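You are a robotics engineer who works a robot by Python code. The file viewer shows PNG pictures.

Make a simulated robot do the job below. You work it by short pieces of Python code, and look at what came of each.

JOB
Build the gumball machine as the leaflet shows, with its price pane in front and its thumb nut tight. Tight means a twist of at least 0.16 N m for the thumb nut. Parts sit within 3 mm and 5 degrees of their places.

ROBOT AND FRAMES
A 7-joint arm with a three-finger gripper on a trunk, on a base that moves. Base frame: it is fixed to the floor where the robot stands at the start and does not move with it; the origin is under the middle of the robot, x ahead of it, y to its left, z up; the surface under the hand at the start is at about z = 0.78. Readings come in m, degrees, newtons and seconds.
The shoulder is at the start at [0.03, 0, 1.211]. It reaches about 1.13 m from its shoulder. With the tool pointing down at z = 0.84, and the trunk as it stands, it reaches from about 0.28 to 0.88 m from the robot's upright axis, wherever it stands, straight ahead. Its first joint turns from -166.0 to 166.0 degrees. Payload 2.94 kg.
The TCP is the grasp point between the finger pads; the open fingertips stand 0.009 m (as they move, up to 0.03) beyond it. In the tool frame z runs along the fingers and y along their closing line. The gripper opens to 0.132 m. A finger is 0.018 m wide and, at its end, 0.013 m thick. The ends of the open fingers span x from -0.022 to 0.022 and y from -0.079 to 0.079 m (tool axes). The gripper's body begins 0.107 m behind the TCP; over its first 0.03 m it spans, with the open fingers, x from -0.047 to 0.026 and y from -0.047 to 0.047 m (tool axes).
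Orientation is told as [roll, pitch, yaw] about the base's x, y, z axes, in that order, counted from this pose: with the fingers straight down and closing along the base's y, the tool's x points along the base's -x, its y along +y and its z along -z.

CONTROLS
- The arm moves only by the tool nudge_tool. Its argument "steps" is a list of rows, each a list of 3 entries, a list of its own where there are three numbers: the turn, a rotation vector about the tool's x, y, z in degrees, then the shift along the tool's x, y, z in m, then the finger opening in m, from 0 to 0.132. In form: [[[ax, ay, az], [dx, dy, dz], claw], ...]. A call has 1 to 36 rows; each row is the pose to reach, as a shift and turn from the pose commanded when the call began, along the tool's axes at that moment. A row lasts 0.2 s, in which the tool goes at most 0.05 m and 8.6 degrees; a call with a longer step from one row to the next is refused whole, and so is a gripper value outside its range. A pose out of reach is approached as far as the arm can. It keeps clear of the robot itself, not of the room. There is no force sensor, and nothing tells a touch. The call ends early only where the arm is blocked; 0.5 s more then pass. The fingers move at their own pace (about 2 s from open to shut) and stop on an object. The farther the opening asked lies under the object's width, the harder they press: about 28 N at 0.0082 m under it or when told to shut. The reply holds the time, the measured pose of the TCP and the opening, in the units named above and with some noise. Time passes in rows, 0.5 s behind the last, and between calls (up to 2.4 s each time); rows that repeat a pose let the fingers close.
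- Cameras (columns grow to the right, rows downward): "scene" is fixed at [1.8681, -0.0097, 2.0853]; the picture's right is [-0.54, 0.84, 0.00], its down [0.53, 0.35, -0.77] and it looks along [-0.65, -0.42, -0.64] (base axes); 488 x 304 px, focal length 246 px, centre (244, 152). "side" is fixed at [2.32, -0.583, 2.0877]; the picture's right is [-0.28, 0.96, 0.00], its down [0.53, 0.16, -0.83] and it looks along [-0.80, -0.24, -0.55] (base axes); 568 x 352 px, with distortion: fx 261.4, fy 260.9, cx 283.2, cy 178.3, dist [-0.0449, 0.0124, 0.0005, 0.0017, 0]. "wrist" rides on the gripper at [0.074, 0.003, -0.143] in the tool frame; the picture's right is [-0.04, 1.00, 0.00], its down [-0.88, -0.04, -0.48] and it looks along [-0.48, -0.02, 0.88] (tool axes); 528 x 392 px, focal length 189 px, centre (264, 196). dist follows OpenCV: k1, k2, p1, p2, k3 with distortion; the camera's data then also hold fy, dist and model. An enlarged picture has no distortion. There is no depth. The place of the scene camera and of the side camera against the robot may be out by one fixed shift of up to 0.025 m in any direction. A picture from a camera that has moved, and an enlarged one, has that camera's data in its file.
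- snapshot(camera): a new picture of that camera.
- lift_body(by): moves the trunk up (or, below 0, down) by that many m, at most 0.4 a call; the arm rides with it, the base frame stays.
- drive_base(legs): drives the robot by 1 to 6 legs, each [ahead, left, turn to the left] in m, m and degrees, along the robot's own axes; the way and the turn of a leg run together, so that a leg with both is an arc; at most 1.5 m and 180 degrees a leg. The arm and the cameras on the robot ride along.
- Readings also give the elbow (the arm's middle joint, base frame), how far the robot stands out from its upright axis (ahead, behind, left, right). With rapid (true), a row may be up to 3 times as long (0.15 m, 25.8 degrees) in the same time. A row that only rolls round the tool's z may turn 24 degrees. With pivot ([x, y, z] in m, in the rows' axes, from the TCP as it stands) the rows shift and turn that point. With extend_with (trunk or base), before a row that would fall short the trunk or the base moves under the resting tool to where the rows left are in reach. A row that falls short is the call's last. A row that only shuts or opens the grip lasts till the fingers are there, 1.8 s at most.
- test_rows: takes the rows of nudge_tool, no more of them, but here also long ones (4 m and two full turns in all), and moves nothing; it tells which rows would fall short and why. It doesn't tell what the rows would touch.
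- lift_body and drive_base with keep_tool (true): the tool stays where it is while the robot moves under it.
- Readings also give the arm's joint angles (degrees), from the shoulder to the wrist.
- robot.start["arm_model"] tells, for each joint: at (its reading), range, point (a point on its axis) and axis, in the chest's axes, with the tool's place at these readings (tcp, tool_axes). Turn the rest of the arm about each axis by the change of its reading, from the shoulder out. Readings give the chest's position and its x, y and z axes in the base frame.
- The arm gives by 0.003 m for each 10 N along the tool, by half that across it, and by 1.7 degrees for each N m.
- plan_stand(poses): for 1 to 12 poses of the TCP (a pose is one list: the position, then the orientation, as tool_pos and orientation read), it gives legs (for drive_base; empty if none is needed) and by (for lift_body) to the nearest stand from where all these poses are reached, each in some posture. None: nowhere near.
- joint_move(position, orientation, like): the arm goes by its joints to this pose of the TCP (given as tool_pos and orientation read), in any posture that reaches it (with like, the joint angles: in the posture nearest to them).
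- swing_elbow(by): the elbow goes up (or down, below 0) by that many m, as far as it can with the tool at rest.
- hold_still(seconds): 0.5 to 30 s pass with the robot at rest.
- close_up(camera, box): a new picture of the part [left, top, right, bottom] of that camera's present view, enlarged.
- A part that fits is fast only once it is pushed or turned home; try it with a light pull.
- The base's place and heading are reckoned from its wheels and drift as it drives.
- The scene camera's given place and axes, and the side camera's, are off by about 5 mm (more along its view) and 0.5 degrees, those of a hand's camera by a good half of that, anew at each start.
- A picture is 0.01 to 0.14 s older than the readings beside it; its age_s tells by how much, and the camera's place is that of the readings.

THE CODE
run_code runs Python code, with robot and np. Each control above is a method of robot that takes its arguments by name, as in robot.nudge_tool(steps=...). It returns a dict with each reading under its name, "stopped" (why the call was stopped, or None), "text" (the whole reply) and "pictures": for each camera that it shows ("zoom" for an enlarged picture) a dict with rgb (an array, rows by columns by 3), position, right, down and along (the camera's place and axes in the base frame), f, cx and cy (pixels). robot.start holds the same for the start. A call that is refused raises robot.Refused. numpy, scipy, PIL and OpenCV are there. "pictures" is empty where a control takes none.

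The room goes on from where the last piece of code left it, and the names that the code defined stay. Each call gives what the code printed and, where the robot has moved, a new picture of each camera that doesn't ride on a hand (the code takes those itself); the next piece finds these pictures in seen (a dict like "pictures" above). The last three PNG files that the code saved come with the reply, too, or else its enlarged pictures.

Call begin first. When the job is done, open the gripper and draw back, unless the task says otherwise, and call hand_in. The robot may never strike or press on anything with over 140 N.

Request:
begin()

```text
The code runs in /workdir/runs/start0.
time: 0.0
tool_pos: [0.202, -0.4558, 1.1272]
orientation: [0.1, 0.2, 0.0]
width: 0.1322
joint angles: [69.4, 1.7, 22.4, 104.5, 0.0, 51.4, -69.5]
elbow: [0.0766, -0.1291, 1.6227]
trunk travel left (down, up): [-0.275, 0.265]
robot x, y, heading: [-0.0026, 0.0026, 0.2]
stands out: [0.27, 0.27, 0.27, 0.544]
chest position: [0.0019, -0.0028, 1.2108]
chest axes: [[1.0, 0.0, -0.0016], [0.0, 1.0, 0.0021], [0.0016, -0.0021, 1.0]]
at 0 s; pictures: scene, side
```

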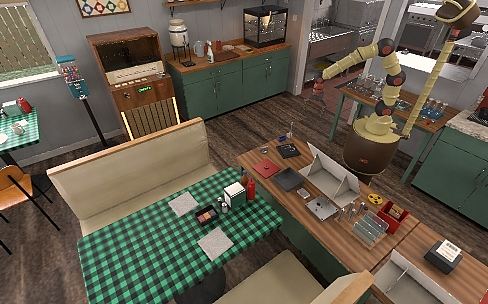

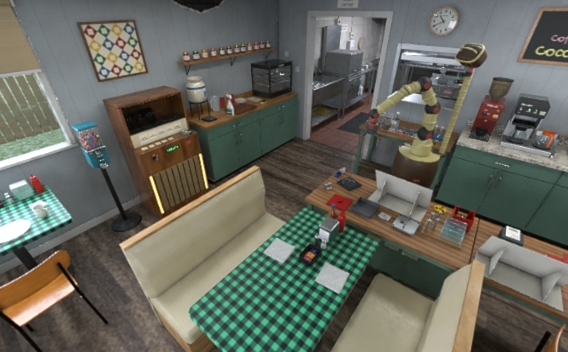

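```python
print(robot.start.keys())
print(robot.start['arm_model'])
from PIL import Image
def save(p,name,scale=1):
    im=Image.fromarray(np.asarray(p['rgb']).astype(np.uint8))
    if scale!=1: im=im.resize((int(im.width*scale),int(im.height*scale)),Image.LANCZOS)
    im.save(name)
r=robot.close_up(camera='scene',box=[230,120,420,260]); print(r['text']); z=r['pictures']['zoom']; print(z['rgb'].shape,{k:v for k,v in z.items() if k!='rgb'}); save(z,'a.png')
r=robot.close_up(camera='side',box=[300,150,490,270]); save(r['pictures']['zoom'],'b.png')
r=robot.snapshot(camera='wrist'); print(r['text']); print(r['pictures'].keys()); save(r['pictures']['wrist'],'c.png',2)
```

```text
dict_keys(['stopped', 'text', 'time', 'tool_pos', 'orientation', 'width', 'joint angles', 'elbow', 'trunk travel left (down, up)', 'robot x, y, heading', 'stands out', 'chest position', 'chest axes', 'pictures', 'arm_model'])
{'at': [69.45, 1.66, 22.36, 104.55, 0.01, 51.37, -69.46], 'range': [[-164.0, 164.0], [-84.0, 118.0], [-26.0, 95.0], [2.0, 147.0], [-164.0, 164.0], [-115.0, 115.0], [-172.0, 172.0]], 'point': [[0.0283, 0.0022, -0.1769], [0.028, 0.0025, 0.0011], [0.0299, -0.0031, 0.2246], [0.0749, -0.1234, 0.4123], [0.1203, -0.2445, 0.3628], [0.1977, -0.4504, 0.1883], [0.1978, -0.4506, 0.1183]], 'axis': [[0.0016, -0.0021, -1.0], [0.9364, 0.3511, 0.0008], [0.9364, 0.3511, 0.0008], [0.9364, 0.3511, 0.0008], [0.2755, -0.7334, -0.6214], [0.9364, 0.3509, 0.001], [0.0022, -0.0032, -1.0]], 'slides': [False, False, False, False, False, False, False], 'tcp': [0.1983, -0.4513, -0.0797], 'tool_axes': [[-1.0, -0.0001, -0.0022], [-0.0001, 1.0, -0.0032], [0.0022, -0.0032, -1.0]]}
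2.17 times; it has an f, cx and cy of its own
(304, 488, 3) {'position': array([ 1.8681, -0.0097,  2.0853]), 'right': array([-0.5435,  0.8394,  0.    ]), 'down': array([ 0.5339,  0.3457, -0.7717]), 'along': array([-0.6478, -0.4194, -0.636 ]), 'f': 534.5, 'cx': 68.1, 'cy': 69.5, 'age_s': 0.114}
taken
dict_keys(['wrist'])
at 0 s; pictures: a.png, b.png, c.png
```

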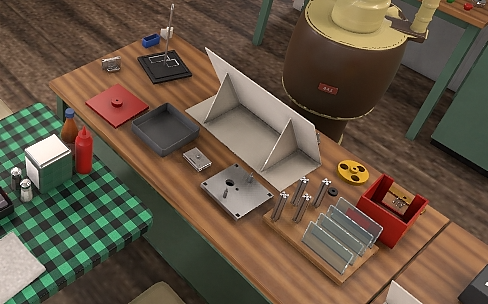

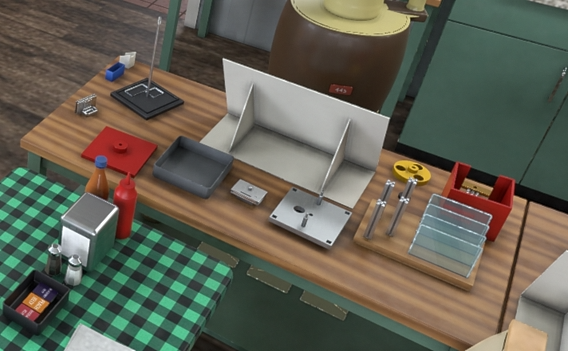

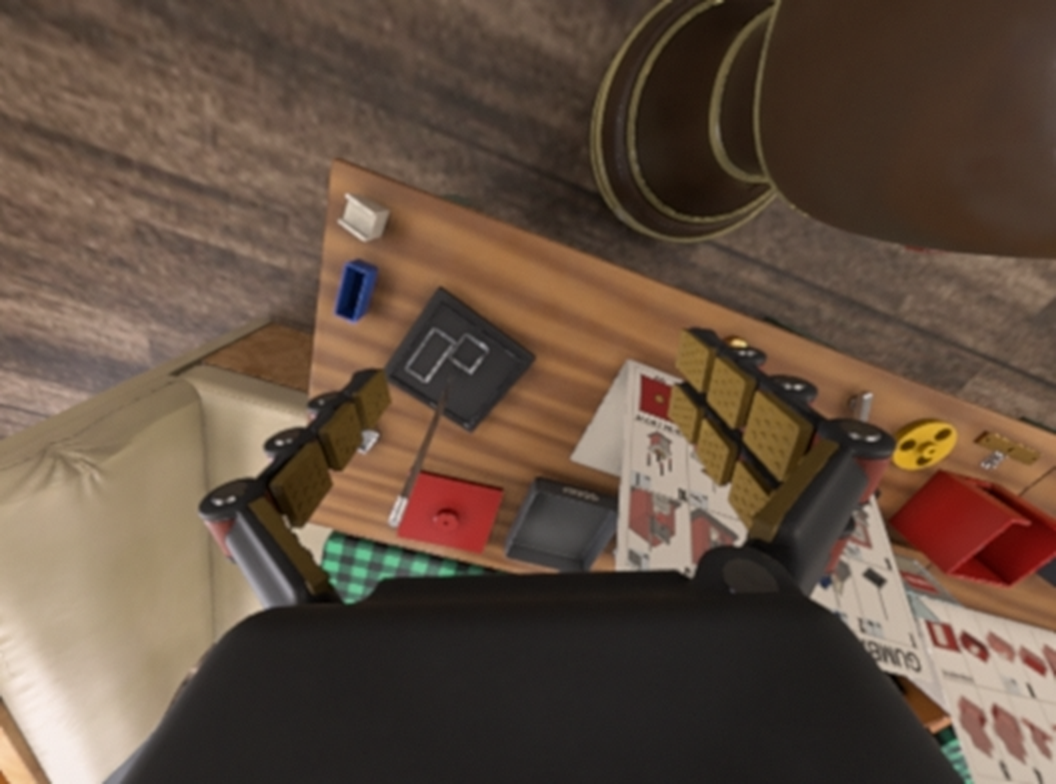

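```python
import numpy as np, cv2
from scipy.spatial.transform import Rotation as Rot
np.set_printoptions(precision=4,suppress=True)
R0=np.diag([-1.,1,-1])
def o2R(o): return Rot.from_euler('xyz',o,degrees=True).as_matrix()@R0
def R2o(R): return Rot.from_matrix(R@R0.T).as_euler('xyz',degrees=True)
def ray(p,u,v):
    d=np.array(p['along'])+np.array(p['right'])*(u-p['cx'])/p['f']+np.array(p['down'])*(v-p['cy'])/p.get('fy',p['f'])
    return np.array(p['position']),d/np.linalg.norm(d)
def onz(p,u,v,z):
    o,d=ray(p,u,v); return o+d*(z-o[2])/d[2]
def proj(p,X):
    X=np.array(X)-np.array(p['position']); w=X@np.array(p['along'])
    return np.stack([p['cx']+p['f']*(X@np.array(p['right']))/w,p['cy']+p.get('fy',p['f'])*(X@np.array(p['down']))/w],-1)
def zoom(cam,box,name=None,scale=2):
    p=robot.close_up(camera=cam,box=[float(b) for b in box])['pictures']['zoom']
    if name: save(p,name,scale)
    return p
z1=zoom('scene',[235,125,315,175],'a.png')
z2=zoom('scene',[290,180,370,230],'b.png')
z3=zoom('scene',[335,190,415,245],'c.png')
w=robot.snapshot(camera='wrist')['pictures']['wrist']
print({k:v for k,v in w.items() if k!='rgb'})
for n,(u,v) in dict(base=(230,180),lid=(225,256),tray=(280,262),wheel=(462,222),corner=(168,80),leaf1=(314,182)).items(): print(n,onz(w,u,v,0.78))
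```

```text
{'position': array([ 0.1285, -0.4537,  1.2718]), 'right': array([0.0423, 0.9991, 0.0017]), 'down': array([ 0.879 , -0.038 ,  0.4754]), 'along': array([ 0.475 , -0.0186, -0.8797]), 'f': 189.2, 'cx': 264.0, 'cy': 196.0, 'age_s': 0.047}
base [ 0.3386 -0.5579  0.78  ]
lid [ 0.6309 -0.6132  0.78  ]
tray [ 0.6696 -0.4174  0.78  ]
wheel [0.5159 0.1647 0.78  ]
corner [ 0.0927 -0.6644  0.78  ]
leaf1 [ 0.355  -0.3202  0.78  ]
at 0 s; pictures: a.png, b.png, c.png
```

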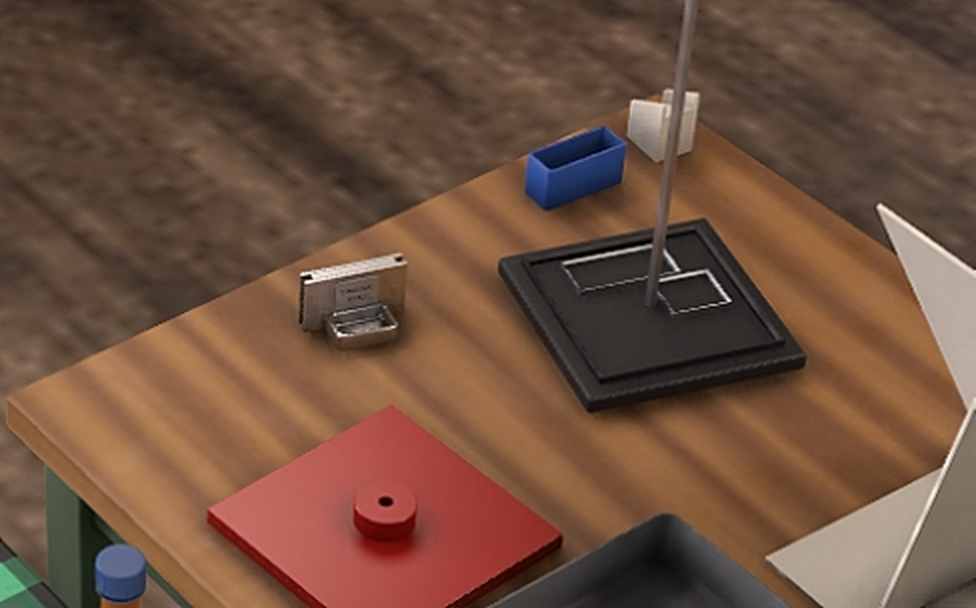

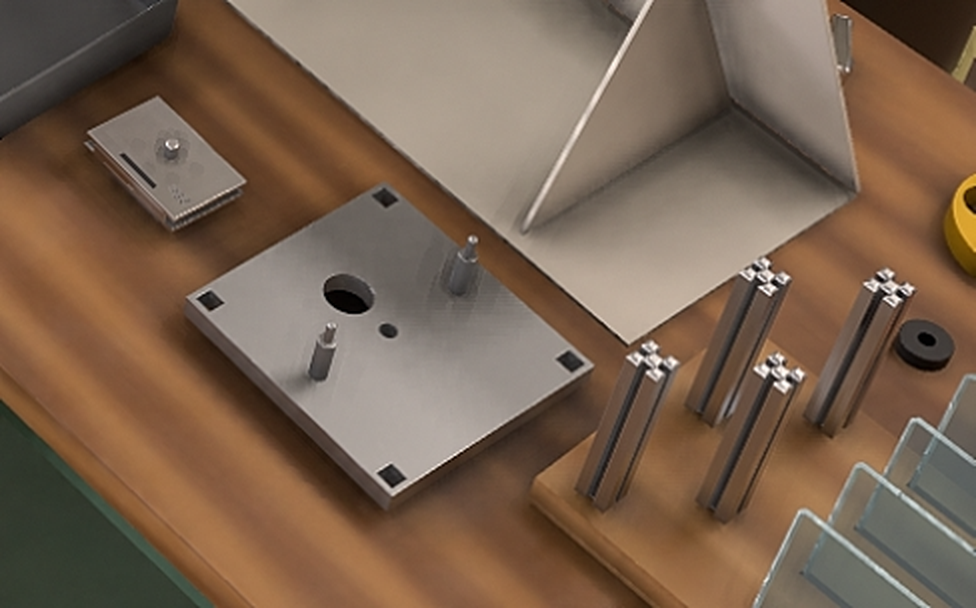

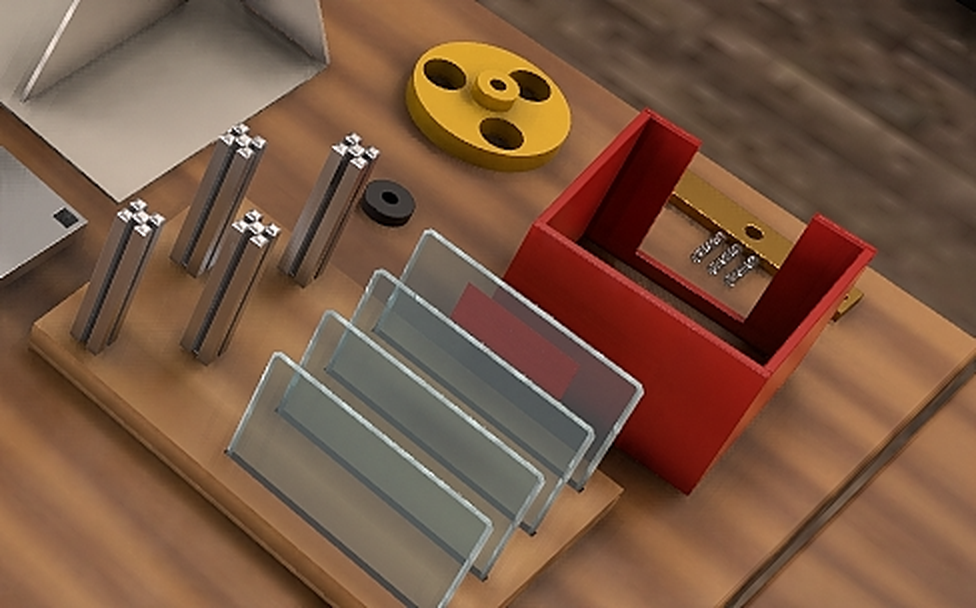

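```python
class S: pass
st=S()
def upd(r):
    st.r=r; st.pos=np.array(r['tool_pos']); st.R=o2R(r['orientation']); st.w=r['width']
def sync():
    r=robot.hold_still(seconds=0.5); upd(r); st.cp=st.pos.copy(); st.cR=st.R.copy()
upd(robot.start); st.cp=st.pos.copy(); st.cR=st.R.copy(); st.g=0.132
def mkrows(wps,v=0.03,a=7.0):
    rows=[]; p0=st.cp.copy(); Ra=st.cR.copy()
    for wp in wps:
        p1,Rb,g=wp[:3]; vv=wp[3] if len(wp)>3 else v
        p1=np.array(p1,float)
        rv=Rot.from_matrix(Ra.T@Rb).as_rotvec()
        n=max(1,int(np.ceil(np.linalg.norm(p1-p0)/vv-1e-6)),int(np.ceil(np.degrees(np.linalg.norm(rv))/a-1e-6)))
        for i in range(1,n+1):
            rows.append((p0+(p1-p0)*i/n,Ra@Rot.from_rotvec(rv*i/n).as_matrix(),g))
        p0=p1; Ra=Rb
    return rows
def rel(rows):
    return [[[float(x) for x in Rot.from_matrix(st.cR.T@R).as_rotvec(degrees=True)],[float(x) for x in st.cR.T@(p-st.cp)],float(g)] for p,R,g in rows]
def runrows(rows,quiet=False,**kw):
    while rows:
        ch=rows[:36]; rows=rows[36:]
        r=robot.nudge_tool(steps=rel(ch),**kw); upd(r)
        st.cp=ch[-1][0].copy(); st.cR=ch[-1][1].copy(); st.g=ch[-1][2]
        if r['stopped']:
            print('STOPPED',r['text']); st.cp=st.pos.copy(); st.cR=st.R.copy(); return False
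    if not quiet: rep()
    return True
def rep():
    print('t %.0f pos'%st.r['time'],st.pos,'ori',R2o(st.R).round(1),'w %.4f'%st.w,'err mm',((st.pos-st.cp)*1000).round(1),'deg',Rot.from_matrix(st.R@st.cR.T).as_rotvec(degrees=True).round(1),'J',st.r['joint angles'])
def go(p=None,o=None,g=None,v=0.03,a=7.0,R=None,quiet=False,**kw):
    p=st.cp if p is None else np.array(p,float)
    R=R if R is not None else (st.cR if o is None else o2R(o))
    return runrows(mkrows([(p,R,st.g if g is None else g)],v,a),quiet,**kw)
def test(p,o):
    R=o2R(o)
    return robot.test_rows(steps=rel([(np.array(p,float),R,st.g)]))['text']
def snap(name=None,scale=2,flip=False):
    p=robot.snapshot(camera='wrist')['pictures']['wrist']
    if name: save(p,name,scale)
    return p
def saver(p,name,scale=2):
    im=Image.fromarray(np.asarray(p['rgb']).astype(np.uint8)).rotate(180)
    im.resize((int(im.width*scale),int(im.height*scale)),Image.LANCZOS).save(name)
print(test([0.40,-0.13,1.17],[0,-25,0]))
go([0.28,-0.40,1.18],[0,0,0])
go([0.40,-0.13,1.18],[0,-25,0])
print(st.r['text'])
w=snap(); saver(w,'a.png')
```

```text
every row is in reach
t 2 pos [ 0.279  -0.3989  1.1817] ori [0.  0.1 0. ] w 0.1322 err mm [-1.   1.1  1.7] deg [0.  0.1 0. ] J [58.3, -2.6, 19.7, 105.1, 0.1, 57.7, -58.3]
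t 5 pos [ 0.3988 -0.1255  1.1825] ori [ -0.5 -24.7   0.1] w 0.1322 err mm [-1.2  4.5  2.5] deg [-0.5  0.3 -0.1] J [26.2, -27.3, 24.0, 129.3, 19.5, 32.9, -40.8]
time: 4.6
tool_pos: [0.3988, -0.1255, 1.1825]
orientation: [-0.5, -24.7, 0.1]
width: 0.1322
joint angles: [26.2, -27.3, 24.0, 129.3, 19.5, 32.9, -40.8]
elbow: [-0.035, 0.03, 1.6353]
joints allow a turn about the tool's z of: [210.0, -130.0]
trunk travel left (down, up): [-0.275, 0.265]
robot x, y, heading: [-0.0026, 0.0026, 0.2]
stands out: [0.423, 0.27, 0.27, 0.27]
chest position: [0.0014, 0.0012, 1.2107]
chest axes: [[1.0, 0.0, -0.0014], [0.0, 1.0, -0.0005], [0.0014, 0.0005, 1.0]]
at 5 s; pictures: scene, side, a.png
```

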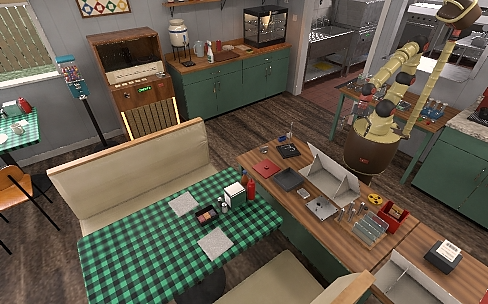

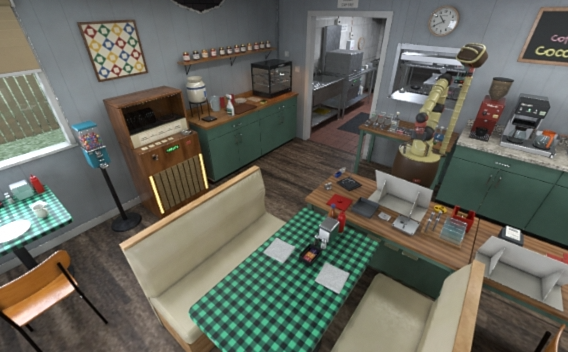

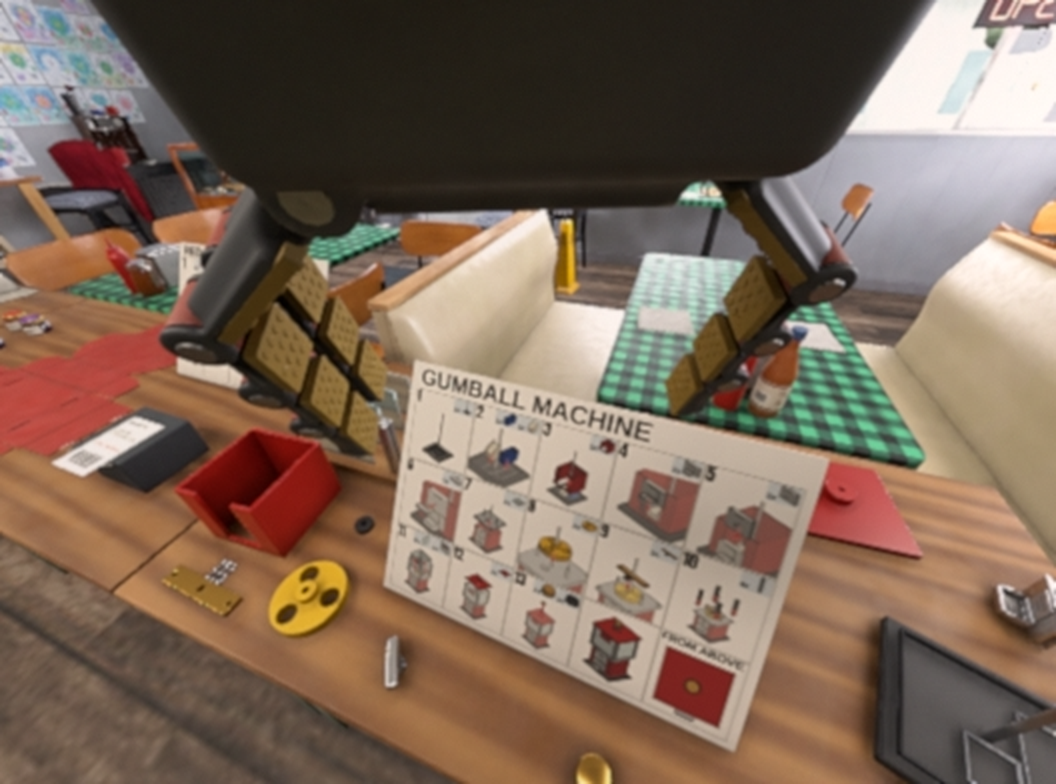

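```python
def f2(x,y): return 528-x/2,392-y/2
A=onz(w,*f2(385,585),0.78);B=onz(w,*f2(735,750),0.78);print(A,B,np.degrees(np.arctan2(*(A-B)[[1,0]])))
print('edge',onz(w,*f2(115,595),0.78),onz(w,*f2(490,780),0.78))
def zr(x0,y0,x1,y1,name,scale=2):
    u1,v1=f2(x0,y0);u0,v0=f2(x1,y1)
    p=zoom('wrist',[u0,v0,u1,v1]); saver(p,name,scale); return p
zr(400,380,630,550,'a.png');zr(600,420,830,590,'b.png');zr(380,480,610,660,'c.png')
```

```text
[0.5272 0.0623 0.78  ] [ 0.3517 -0.322   0.78  ] 65.4580860354665
edge [0.5289 0.4121 0.78  ] [ 0.3402 -0.0844  0.78  ]
at 5 s; pictures: a.png, b.png, c.png
```

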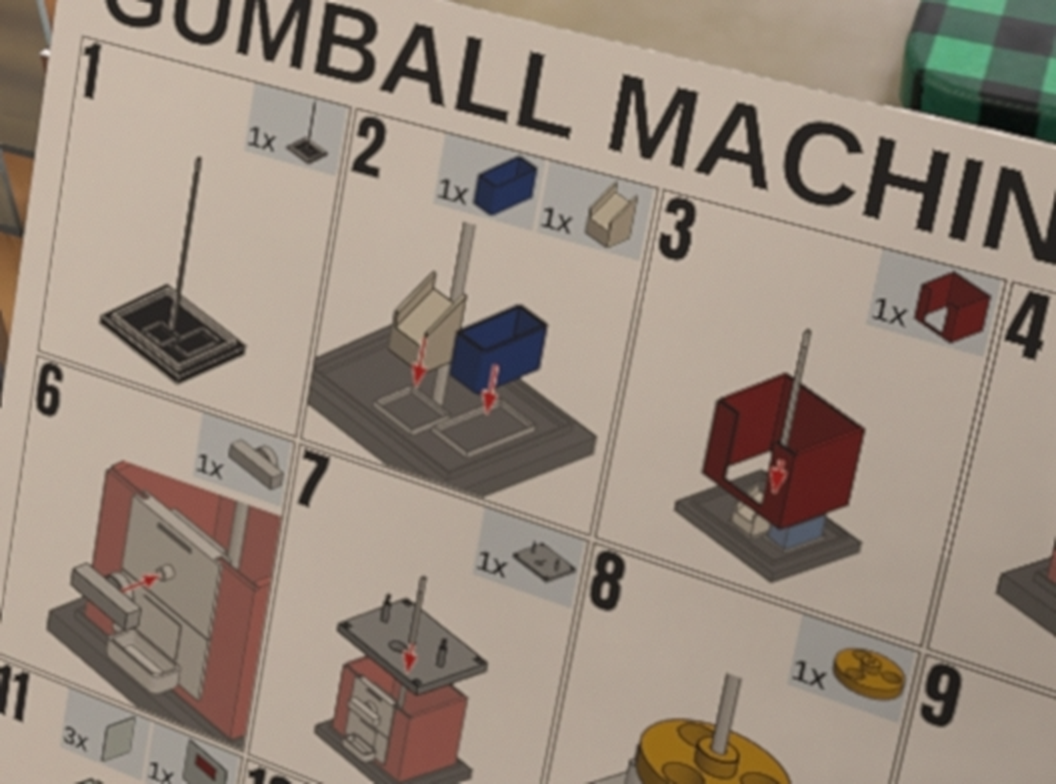

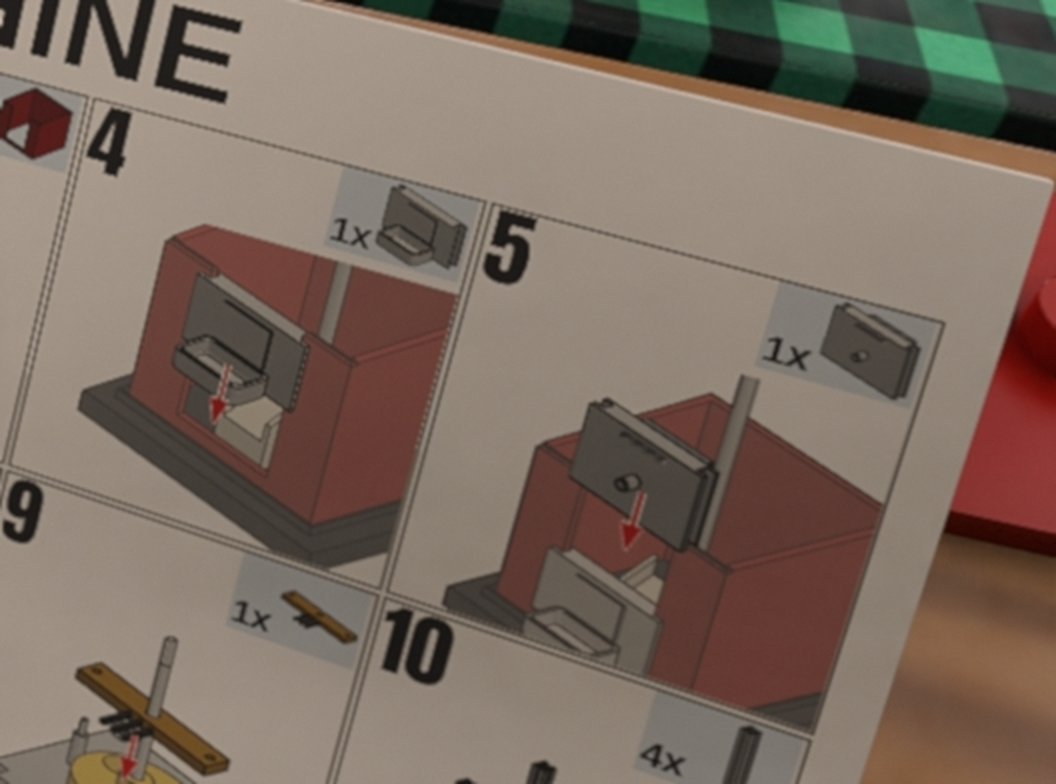

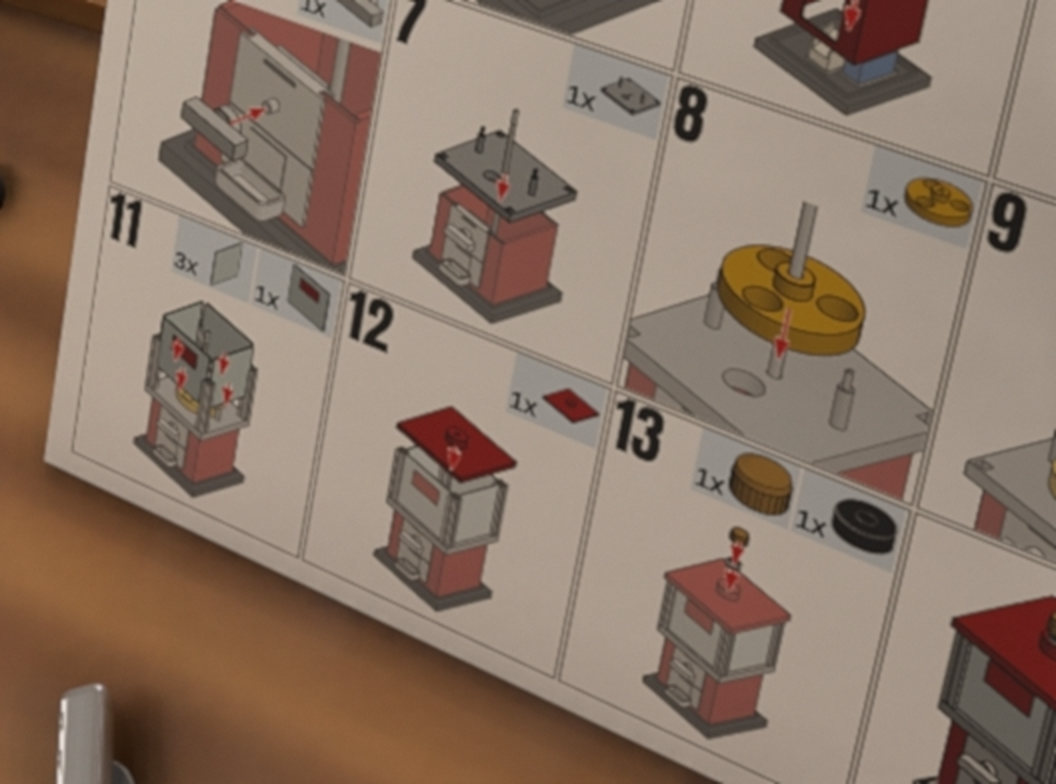

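```python
go([0.405,-0.115,1.09],[0,-25,-23])
w=snap(); saver(w,'a.png')
```

```text
t 7 pos [ 0.4038 -0.1152  1.0914] ori [  0.2 -25.  -22.8] w 0.1322 err mm [-1.2 -0.2  1.4] deg [ 0.2 -0.1  0.3] J [15.2, -22.2, 30.1, 133.7, -12.9, 13.8, 19.6]
at 7 s; pictures: scene, side, a.png
```

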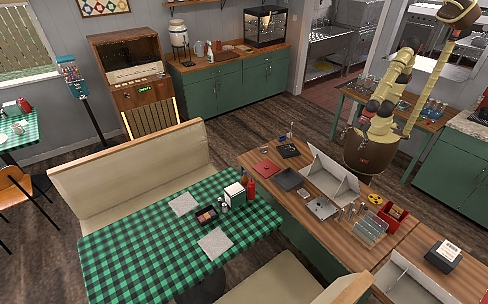

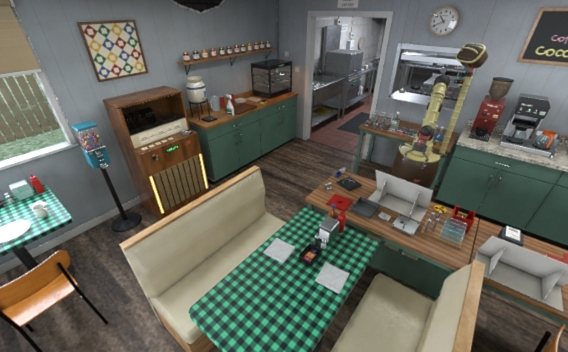

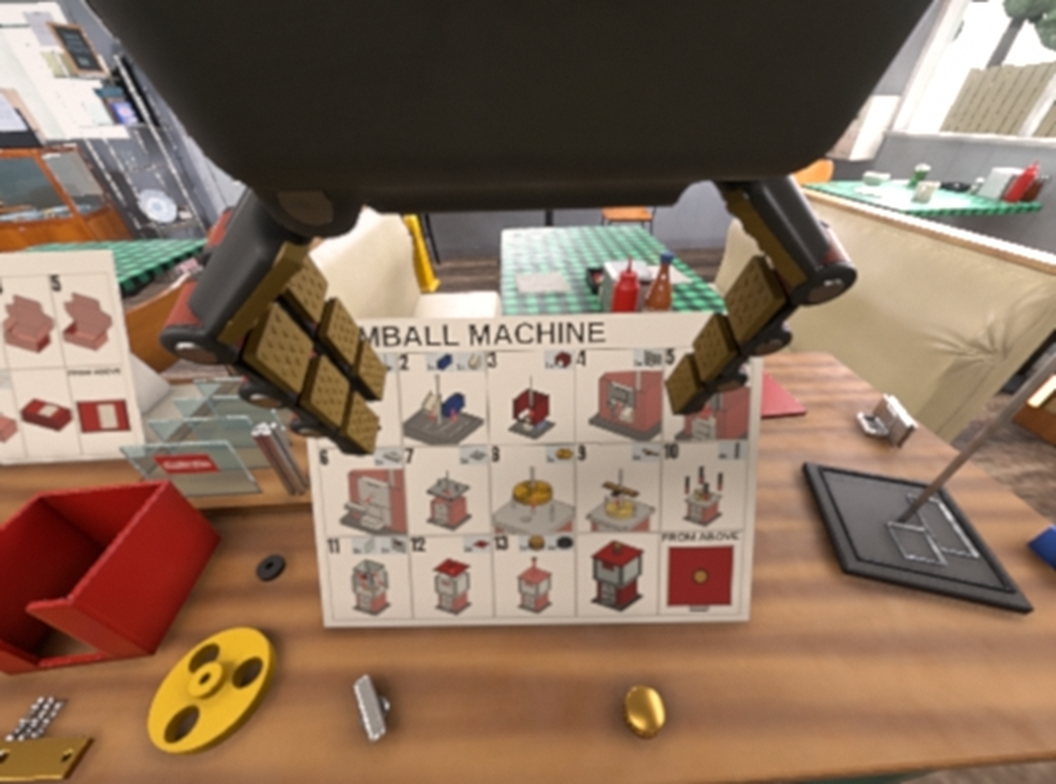

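```python
zr(398,340,578,450,'a.png');zr(490,435,670,545,'b.png');zr(578,435,758,565,'c.png')
```

```text
at 7 s; pictures: a.png, b.png, c.png
```

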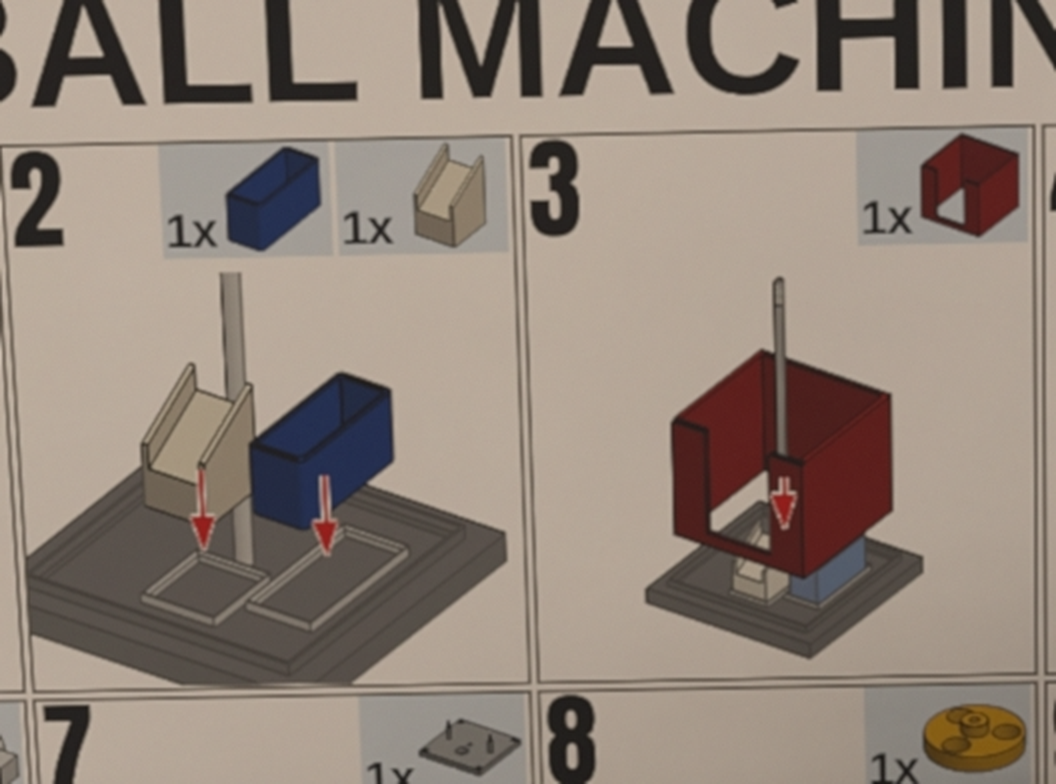

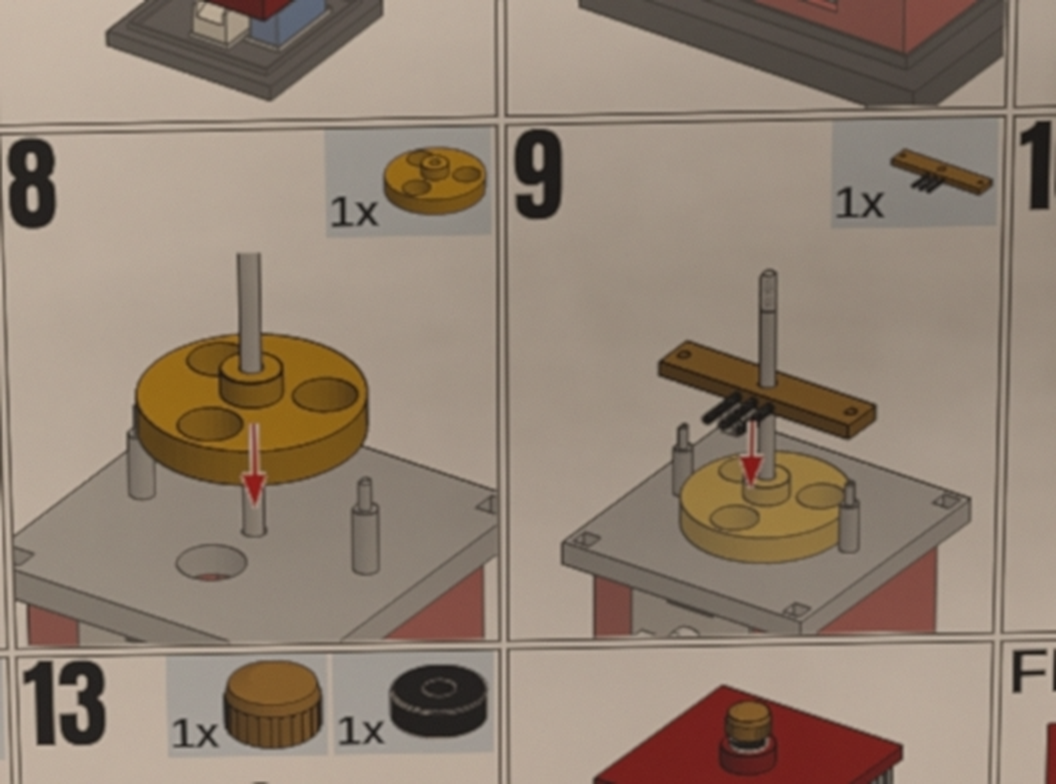

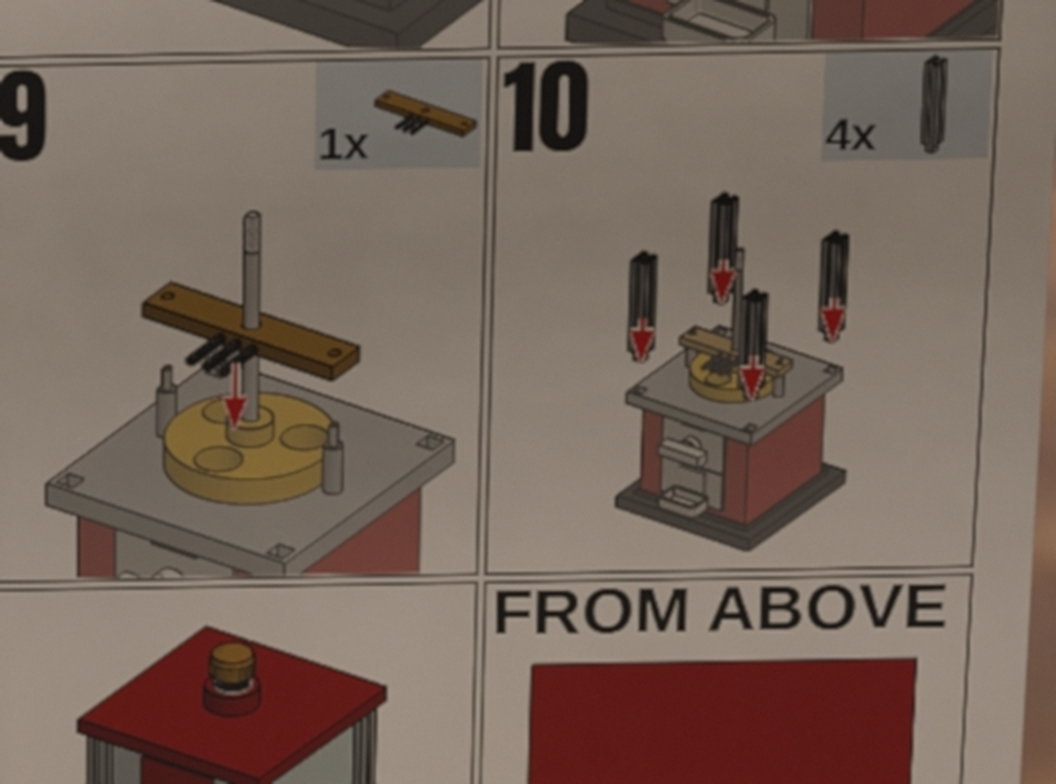

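```python
zr(315,430,495,545,'a.png');zr(320,520,500,630,'b.png');zr(490,520,750,630,'c.png')
```

```text
at 7 s; pictures: a.png, b.png, c.png
```

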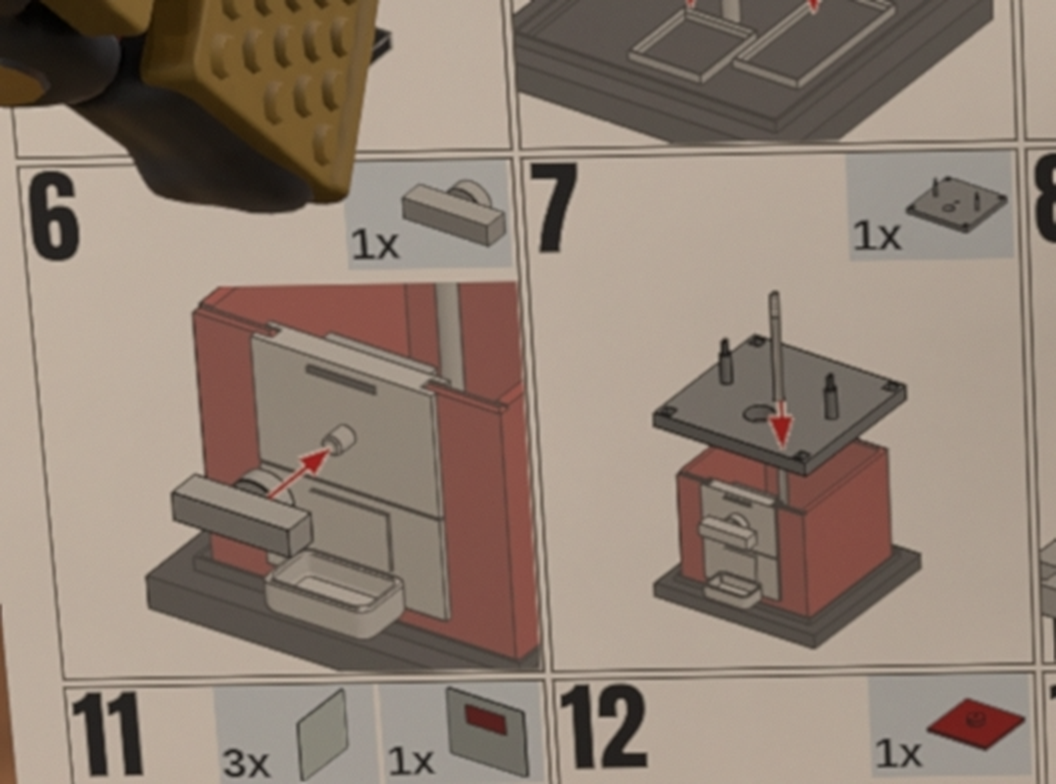

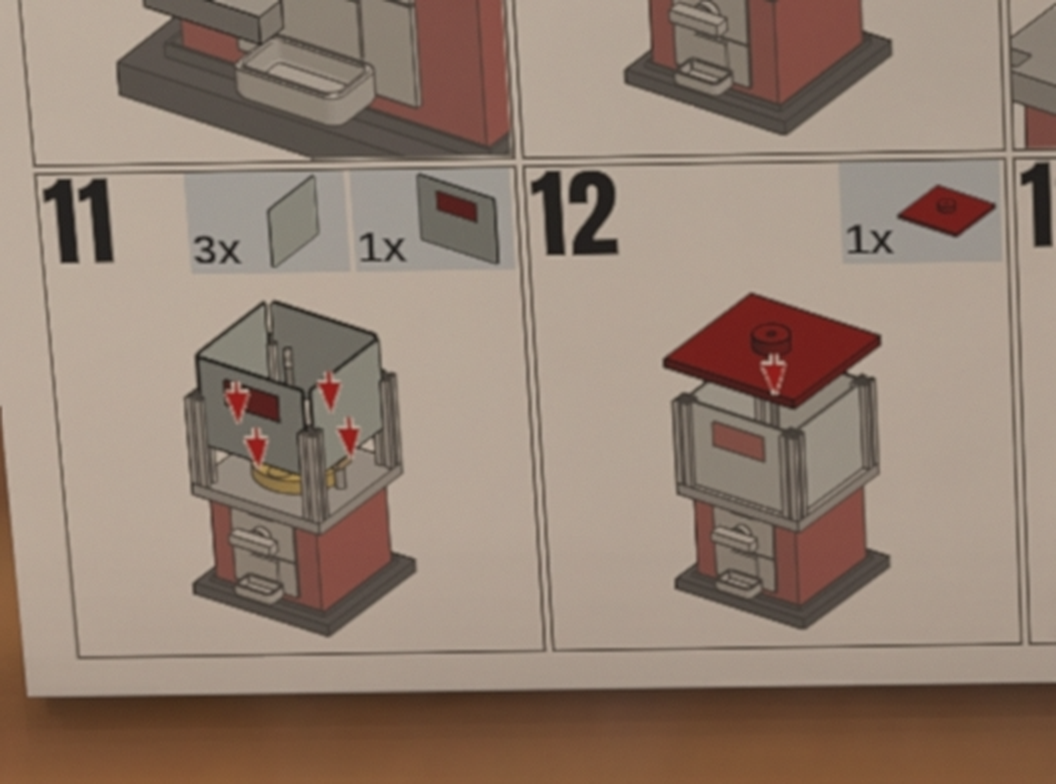

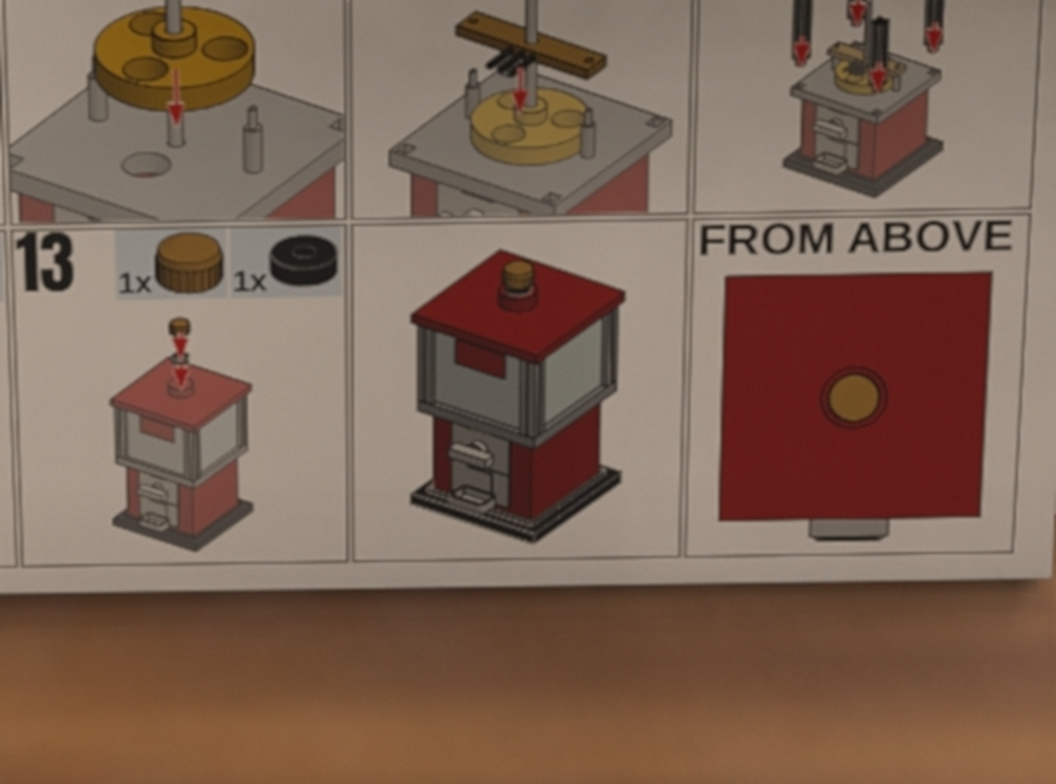

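```python
import time
t=time.time()
for i in range(4):
    r=robot.snapshot(camera='wrist'); p=r['pictures']['wrist']; print(p['position'],p['right'],p['along'],p['age_s'])
print(r.keys(),time.time()-t)
for i in range(4):
    r=robot.hold_still(seconds=0.5); print(r['tool_pos'],r['orientation'],r['width'],r['chest position'],r['robot x, y, heading'])
t=time.time();p=zoom('wrist',[0,0,264,196]);print({k:v for k,v in p.items() if k!='rgb'},time.time()-t)
p=zoom('wrist',[100,50,188,115.3]);print({k:v for k,v in p.items() if k!='rgb'})
print(cv2.__version__, hasattr(cv2,'SIFT_create'))
import os; print(os.cpu_count())
```

```text
[ 0.2899 -0.0618  1.1913] [0.4232 0.9058 0.0217] [ 0.7321 -0.3278 -0.5971] 0.044
[ 0.2899 -0.0618  1.1913] [0.4232 0.9058 0.0217] [ 0.7321 -0.3278 -0.5971] 0.044
[ 0.2899 -0.0618  1.1913] [0.4232 0.9058 0.0217] [ 0.7321 -0.3278 -0.5971] 0.044
[ 0.2899 -0.0618  1.1913] [0.4232 0.9058 0.0217] [ 0.7321 -0.3278 -0.5971] 0.044
dict_keys(['stopped', 'text', 'taken', 'pictures']) 2.0566279888153076
[0.4034, -0.1147, 1.0913] [0.2, -25.0, -22.8] 0.1322 [0.0018, -0.0005, 1.2101] [-0.0026, 0.0026, 0.2]
[0.4034, -0.1147, 1.0913] [0.2, -25.0, -22.8] 0.1322 [0.0018, -0.0005, 1.2101] [-0.0026, 0.0026, 0.2]
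[0.4034, -0.1147, 1.0913] [0.2, -25.0, -22.8] 0.1322 [0.0018, -0.0005, 1.2101] [-0.0026, 0.0026, 0.2]
[0.4034, -0.1147, 1.0913] [0.2, -25.0, -22.8] 0.1322 [0.0018, -0.0005, 1.2101] [-0.0026, 0.0026, 0.2]
{'position': array([ 0.2901, -0.0615,  1.1918]), 'right': array([0.4235, 0.9056, 0.0215]), 'down': array([ 0.5334, -0.2685,  0.8021]), 'along': array([ 0.7322, -0.3282, -0.5968]), 'f': 378.4, 'cx': 528.0, 'cy': 392.0, 'age_s': 0.047} 0.5110805034637451
{'position': array([ 0.2901, -0.0615,  1.1918]), 'right': array([0.4235, 0.9056, 0.0215]), 'down': array([ 0.5334, -0.2685,  0.8021]), 'along': array([ 0.7322, -0.3282, -0.5968]), 'f': 1135.2, 'cx': 984.0, 'cy': 876.1, 'age_s': 0.047}
4.12.0 True
2
at 9 s; pictures: scene, side, 034_zoom.png, 035_zoom.png
```

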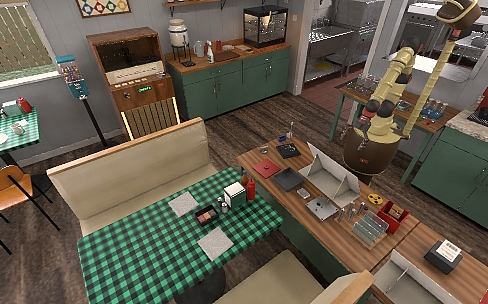

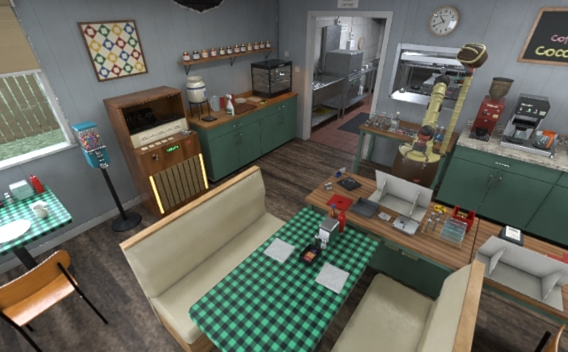

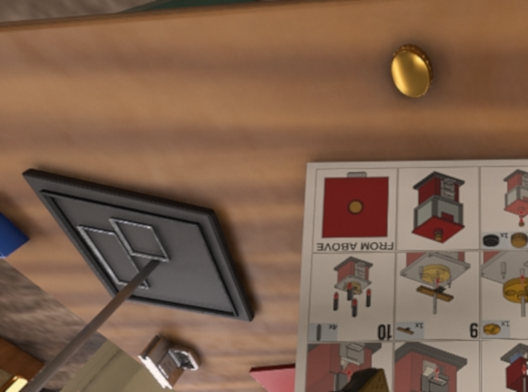

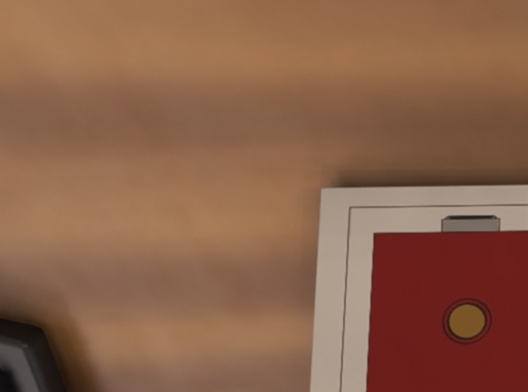

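```python
import pickle
def mosaic(k=2,box=None):
    # stitched enlarged wrist picture; box in wrist pixels
    if box is None: box=[0,0,528,392]
    tw,th=528/k,392/k
    nx=int(np.ceil((box[2]-box[0])/tw-1e-6)); ny=int(np.ceil((box[3]-box[1])/th-1e-6))
    x0=min(max((box[0]+box[2])/2-nx*tw/2,0),528-nx*tw); y0=min(max((box[1]+box[3])/2-ny*th/2,0),392-ny*th)
    out=np.zeros((392*ny,528*nx,3),np.uint8); P=None
    for j in range(ny):
        for i in range(nx):
            p=zoom('wrist',[x0+i*tw,y0+j*th,x0+(i+1)*tw,y0+(j+1)*th])
            if P is None: P=dict(p)
            out[392*j:392*(j+1),528*i:528*(i+1)]=p['rgb']
    P['rgb']=out; P['tool']=(st.pos.copy(),st.R.copy()); P['cmd']=(st.cp.copy(),st.cR.copy()); P['w']=st.w; P['J']=st.r['joint angles']
    return P
def settle(t=0.6):
    upd(robot.hold_still(seconds=t))
V=[]
def view(p,o,k=2):
    ok=go(p,o); settle(1.0); P=mosaic(k); V.append(P); return P
settle(); V.append(mosaic(2))
go([0.40,-0.13,1.15],[0,-10,-23])
view([0.42,0.08,1.12],[0,0,-23])
view([0.60,0.15,1.12],[0,10,-23])
view([0.55,0.0,1.14],[0,0,40])
save(V[1],'a.png');save(V[2],'b.png');save(V[3],'c.png')
```

```text
t 10 pos [ 0.3984 -0.1291  1.1522] ori [ -0.1 -10.1 -22.9] w 0.1322 err mm [-1.6  0.9  2.2] deg [-0.1 -0.1  0.1] J [19.1, -16.1, 20.0, 125.3, -0.9, 40.6, 4.5]
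t 13 pos [0.4182 0.0818 1.121 ] ori [ -0.2  -0.3 -23. ] w 0.1322 err mm [-1.8  1.8  1. ] deg [-0.3 -0.2 -0. ] J [-11.9, -8.1, 21.5, 119.3, -0.5, 47.0, 35.2]
t 16 pos [0.5998 0.1531 1.1214] ori [  0.    9.8 -22.9] w 0.1322 err mm [-0.2  3.1  1.4] deg [-0.1 -0.2  0.1] J [-12.3, 21.2, 15.1, 86.1, 6.3, 65.4, 32.2]
t 19 pos [0.5492 0.0008 1.1403] ori [-0.3 -0.1 40.1] w 0.1322 err mm [-0.8  0.8  0.3] deg [-0.2 -0.3  0.1] J [-0.2, 5.7, 19.2, 100.9, -0.1, 53.8, -39.9]
at 20 s; pictures: scene, side, a.png, b.png, c.png
```

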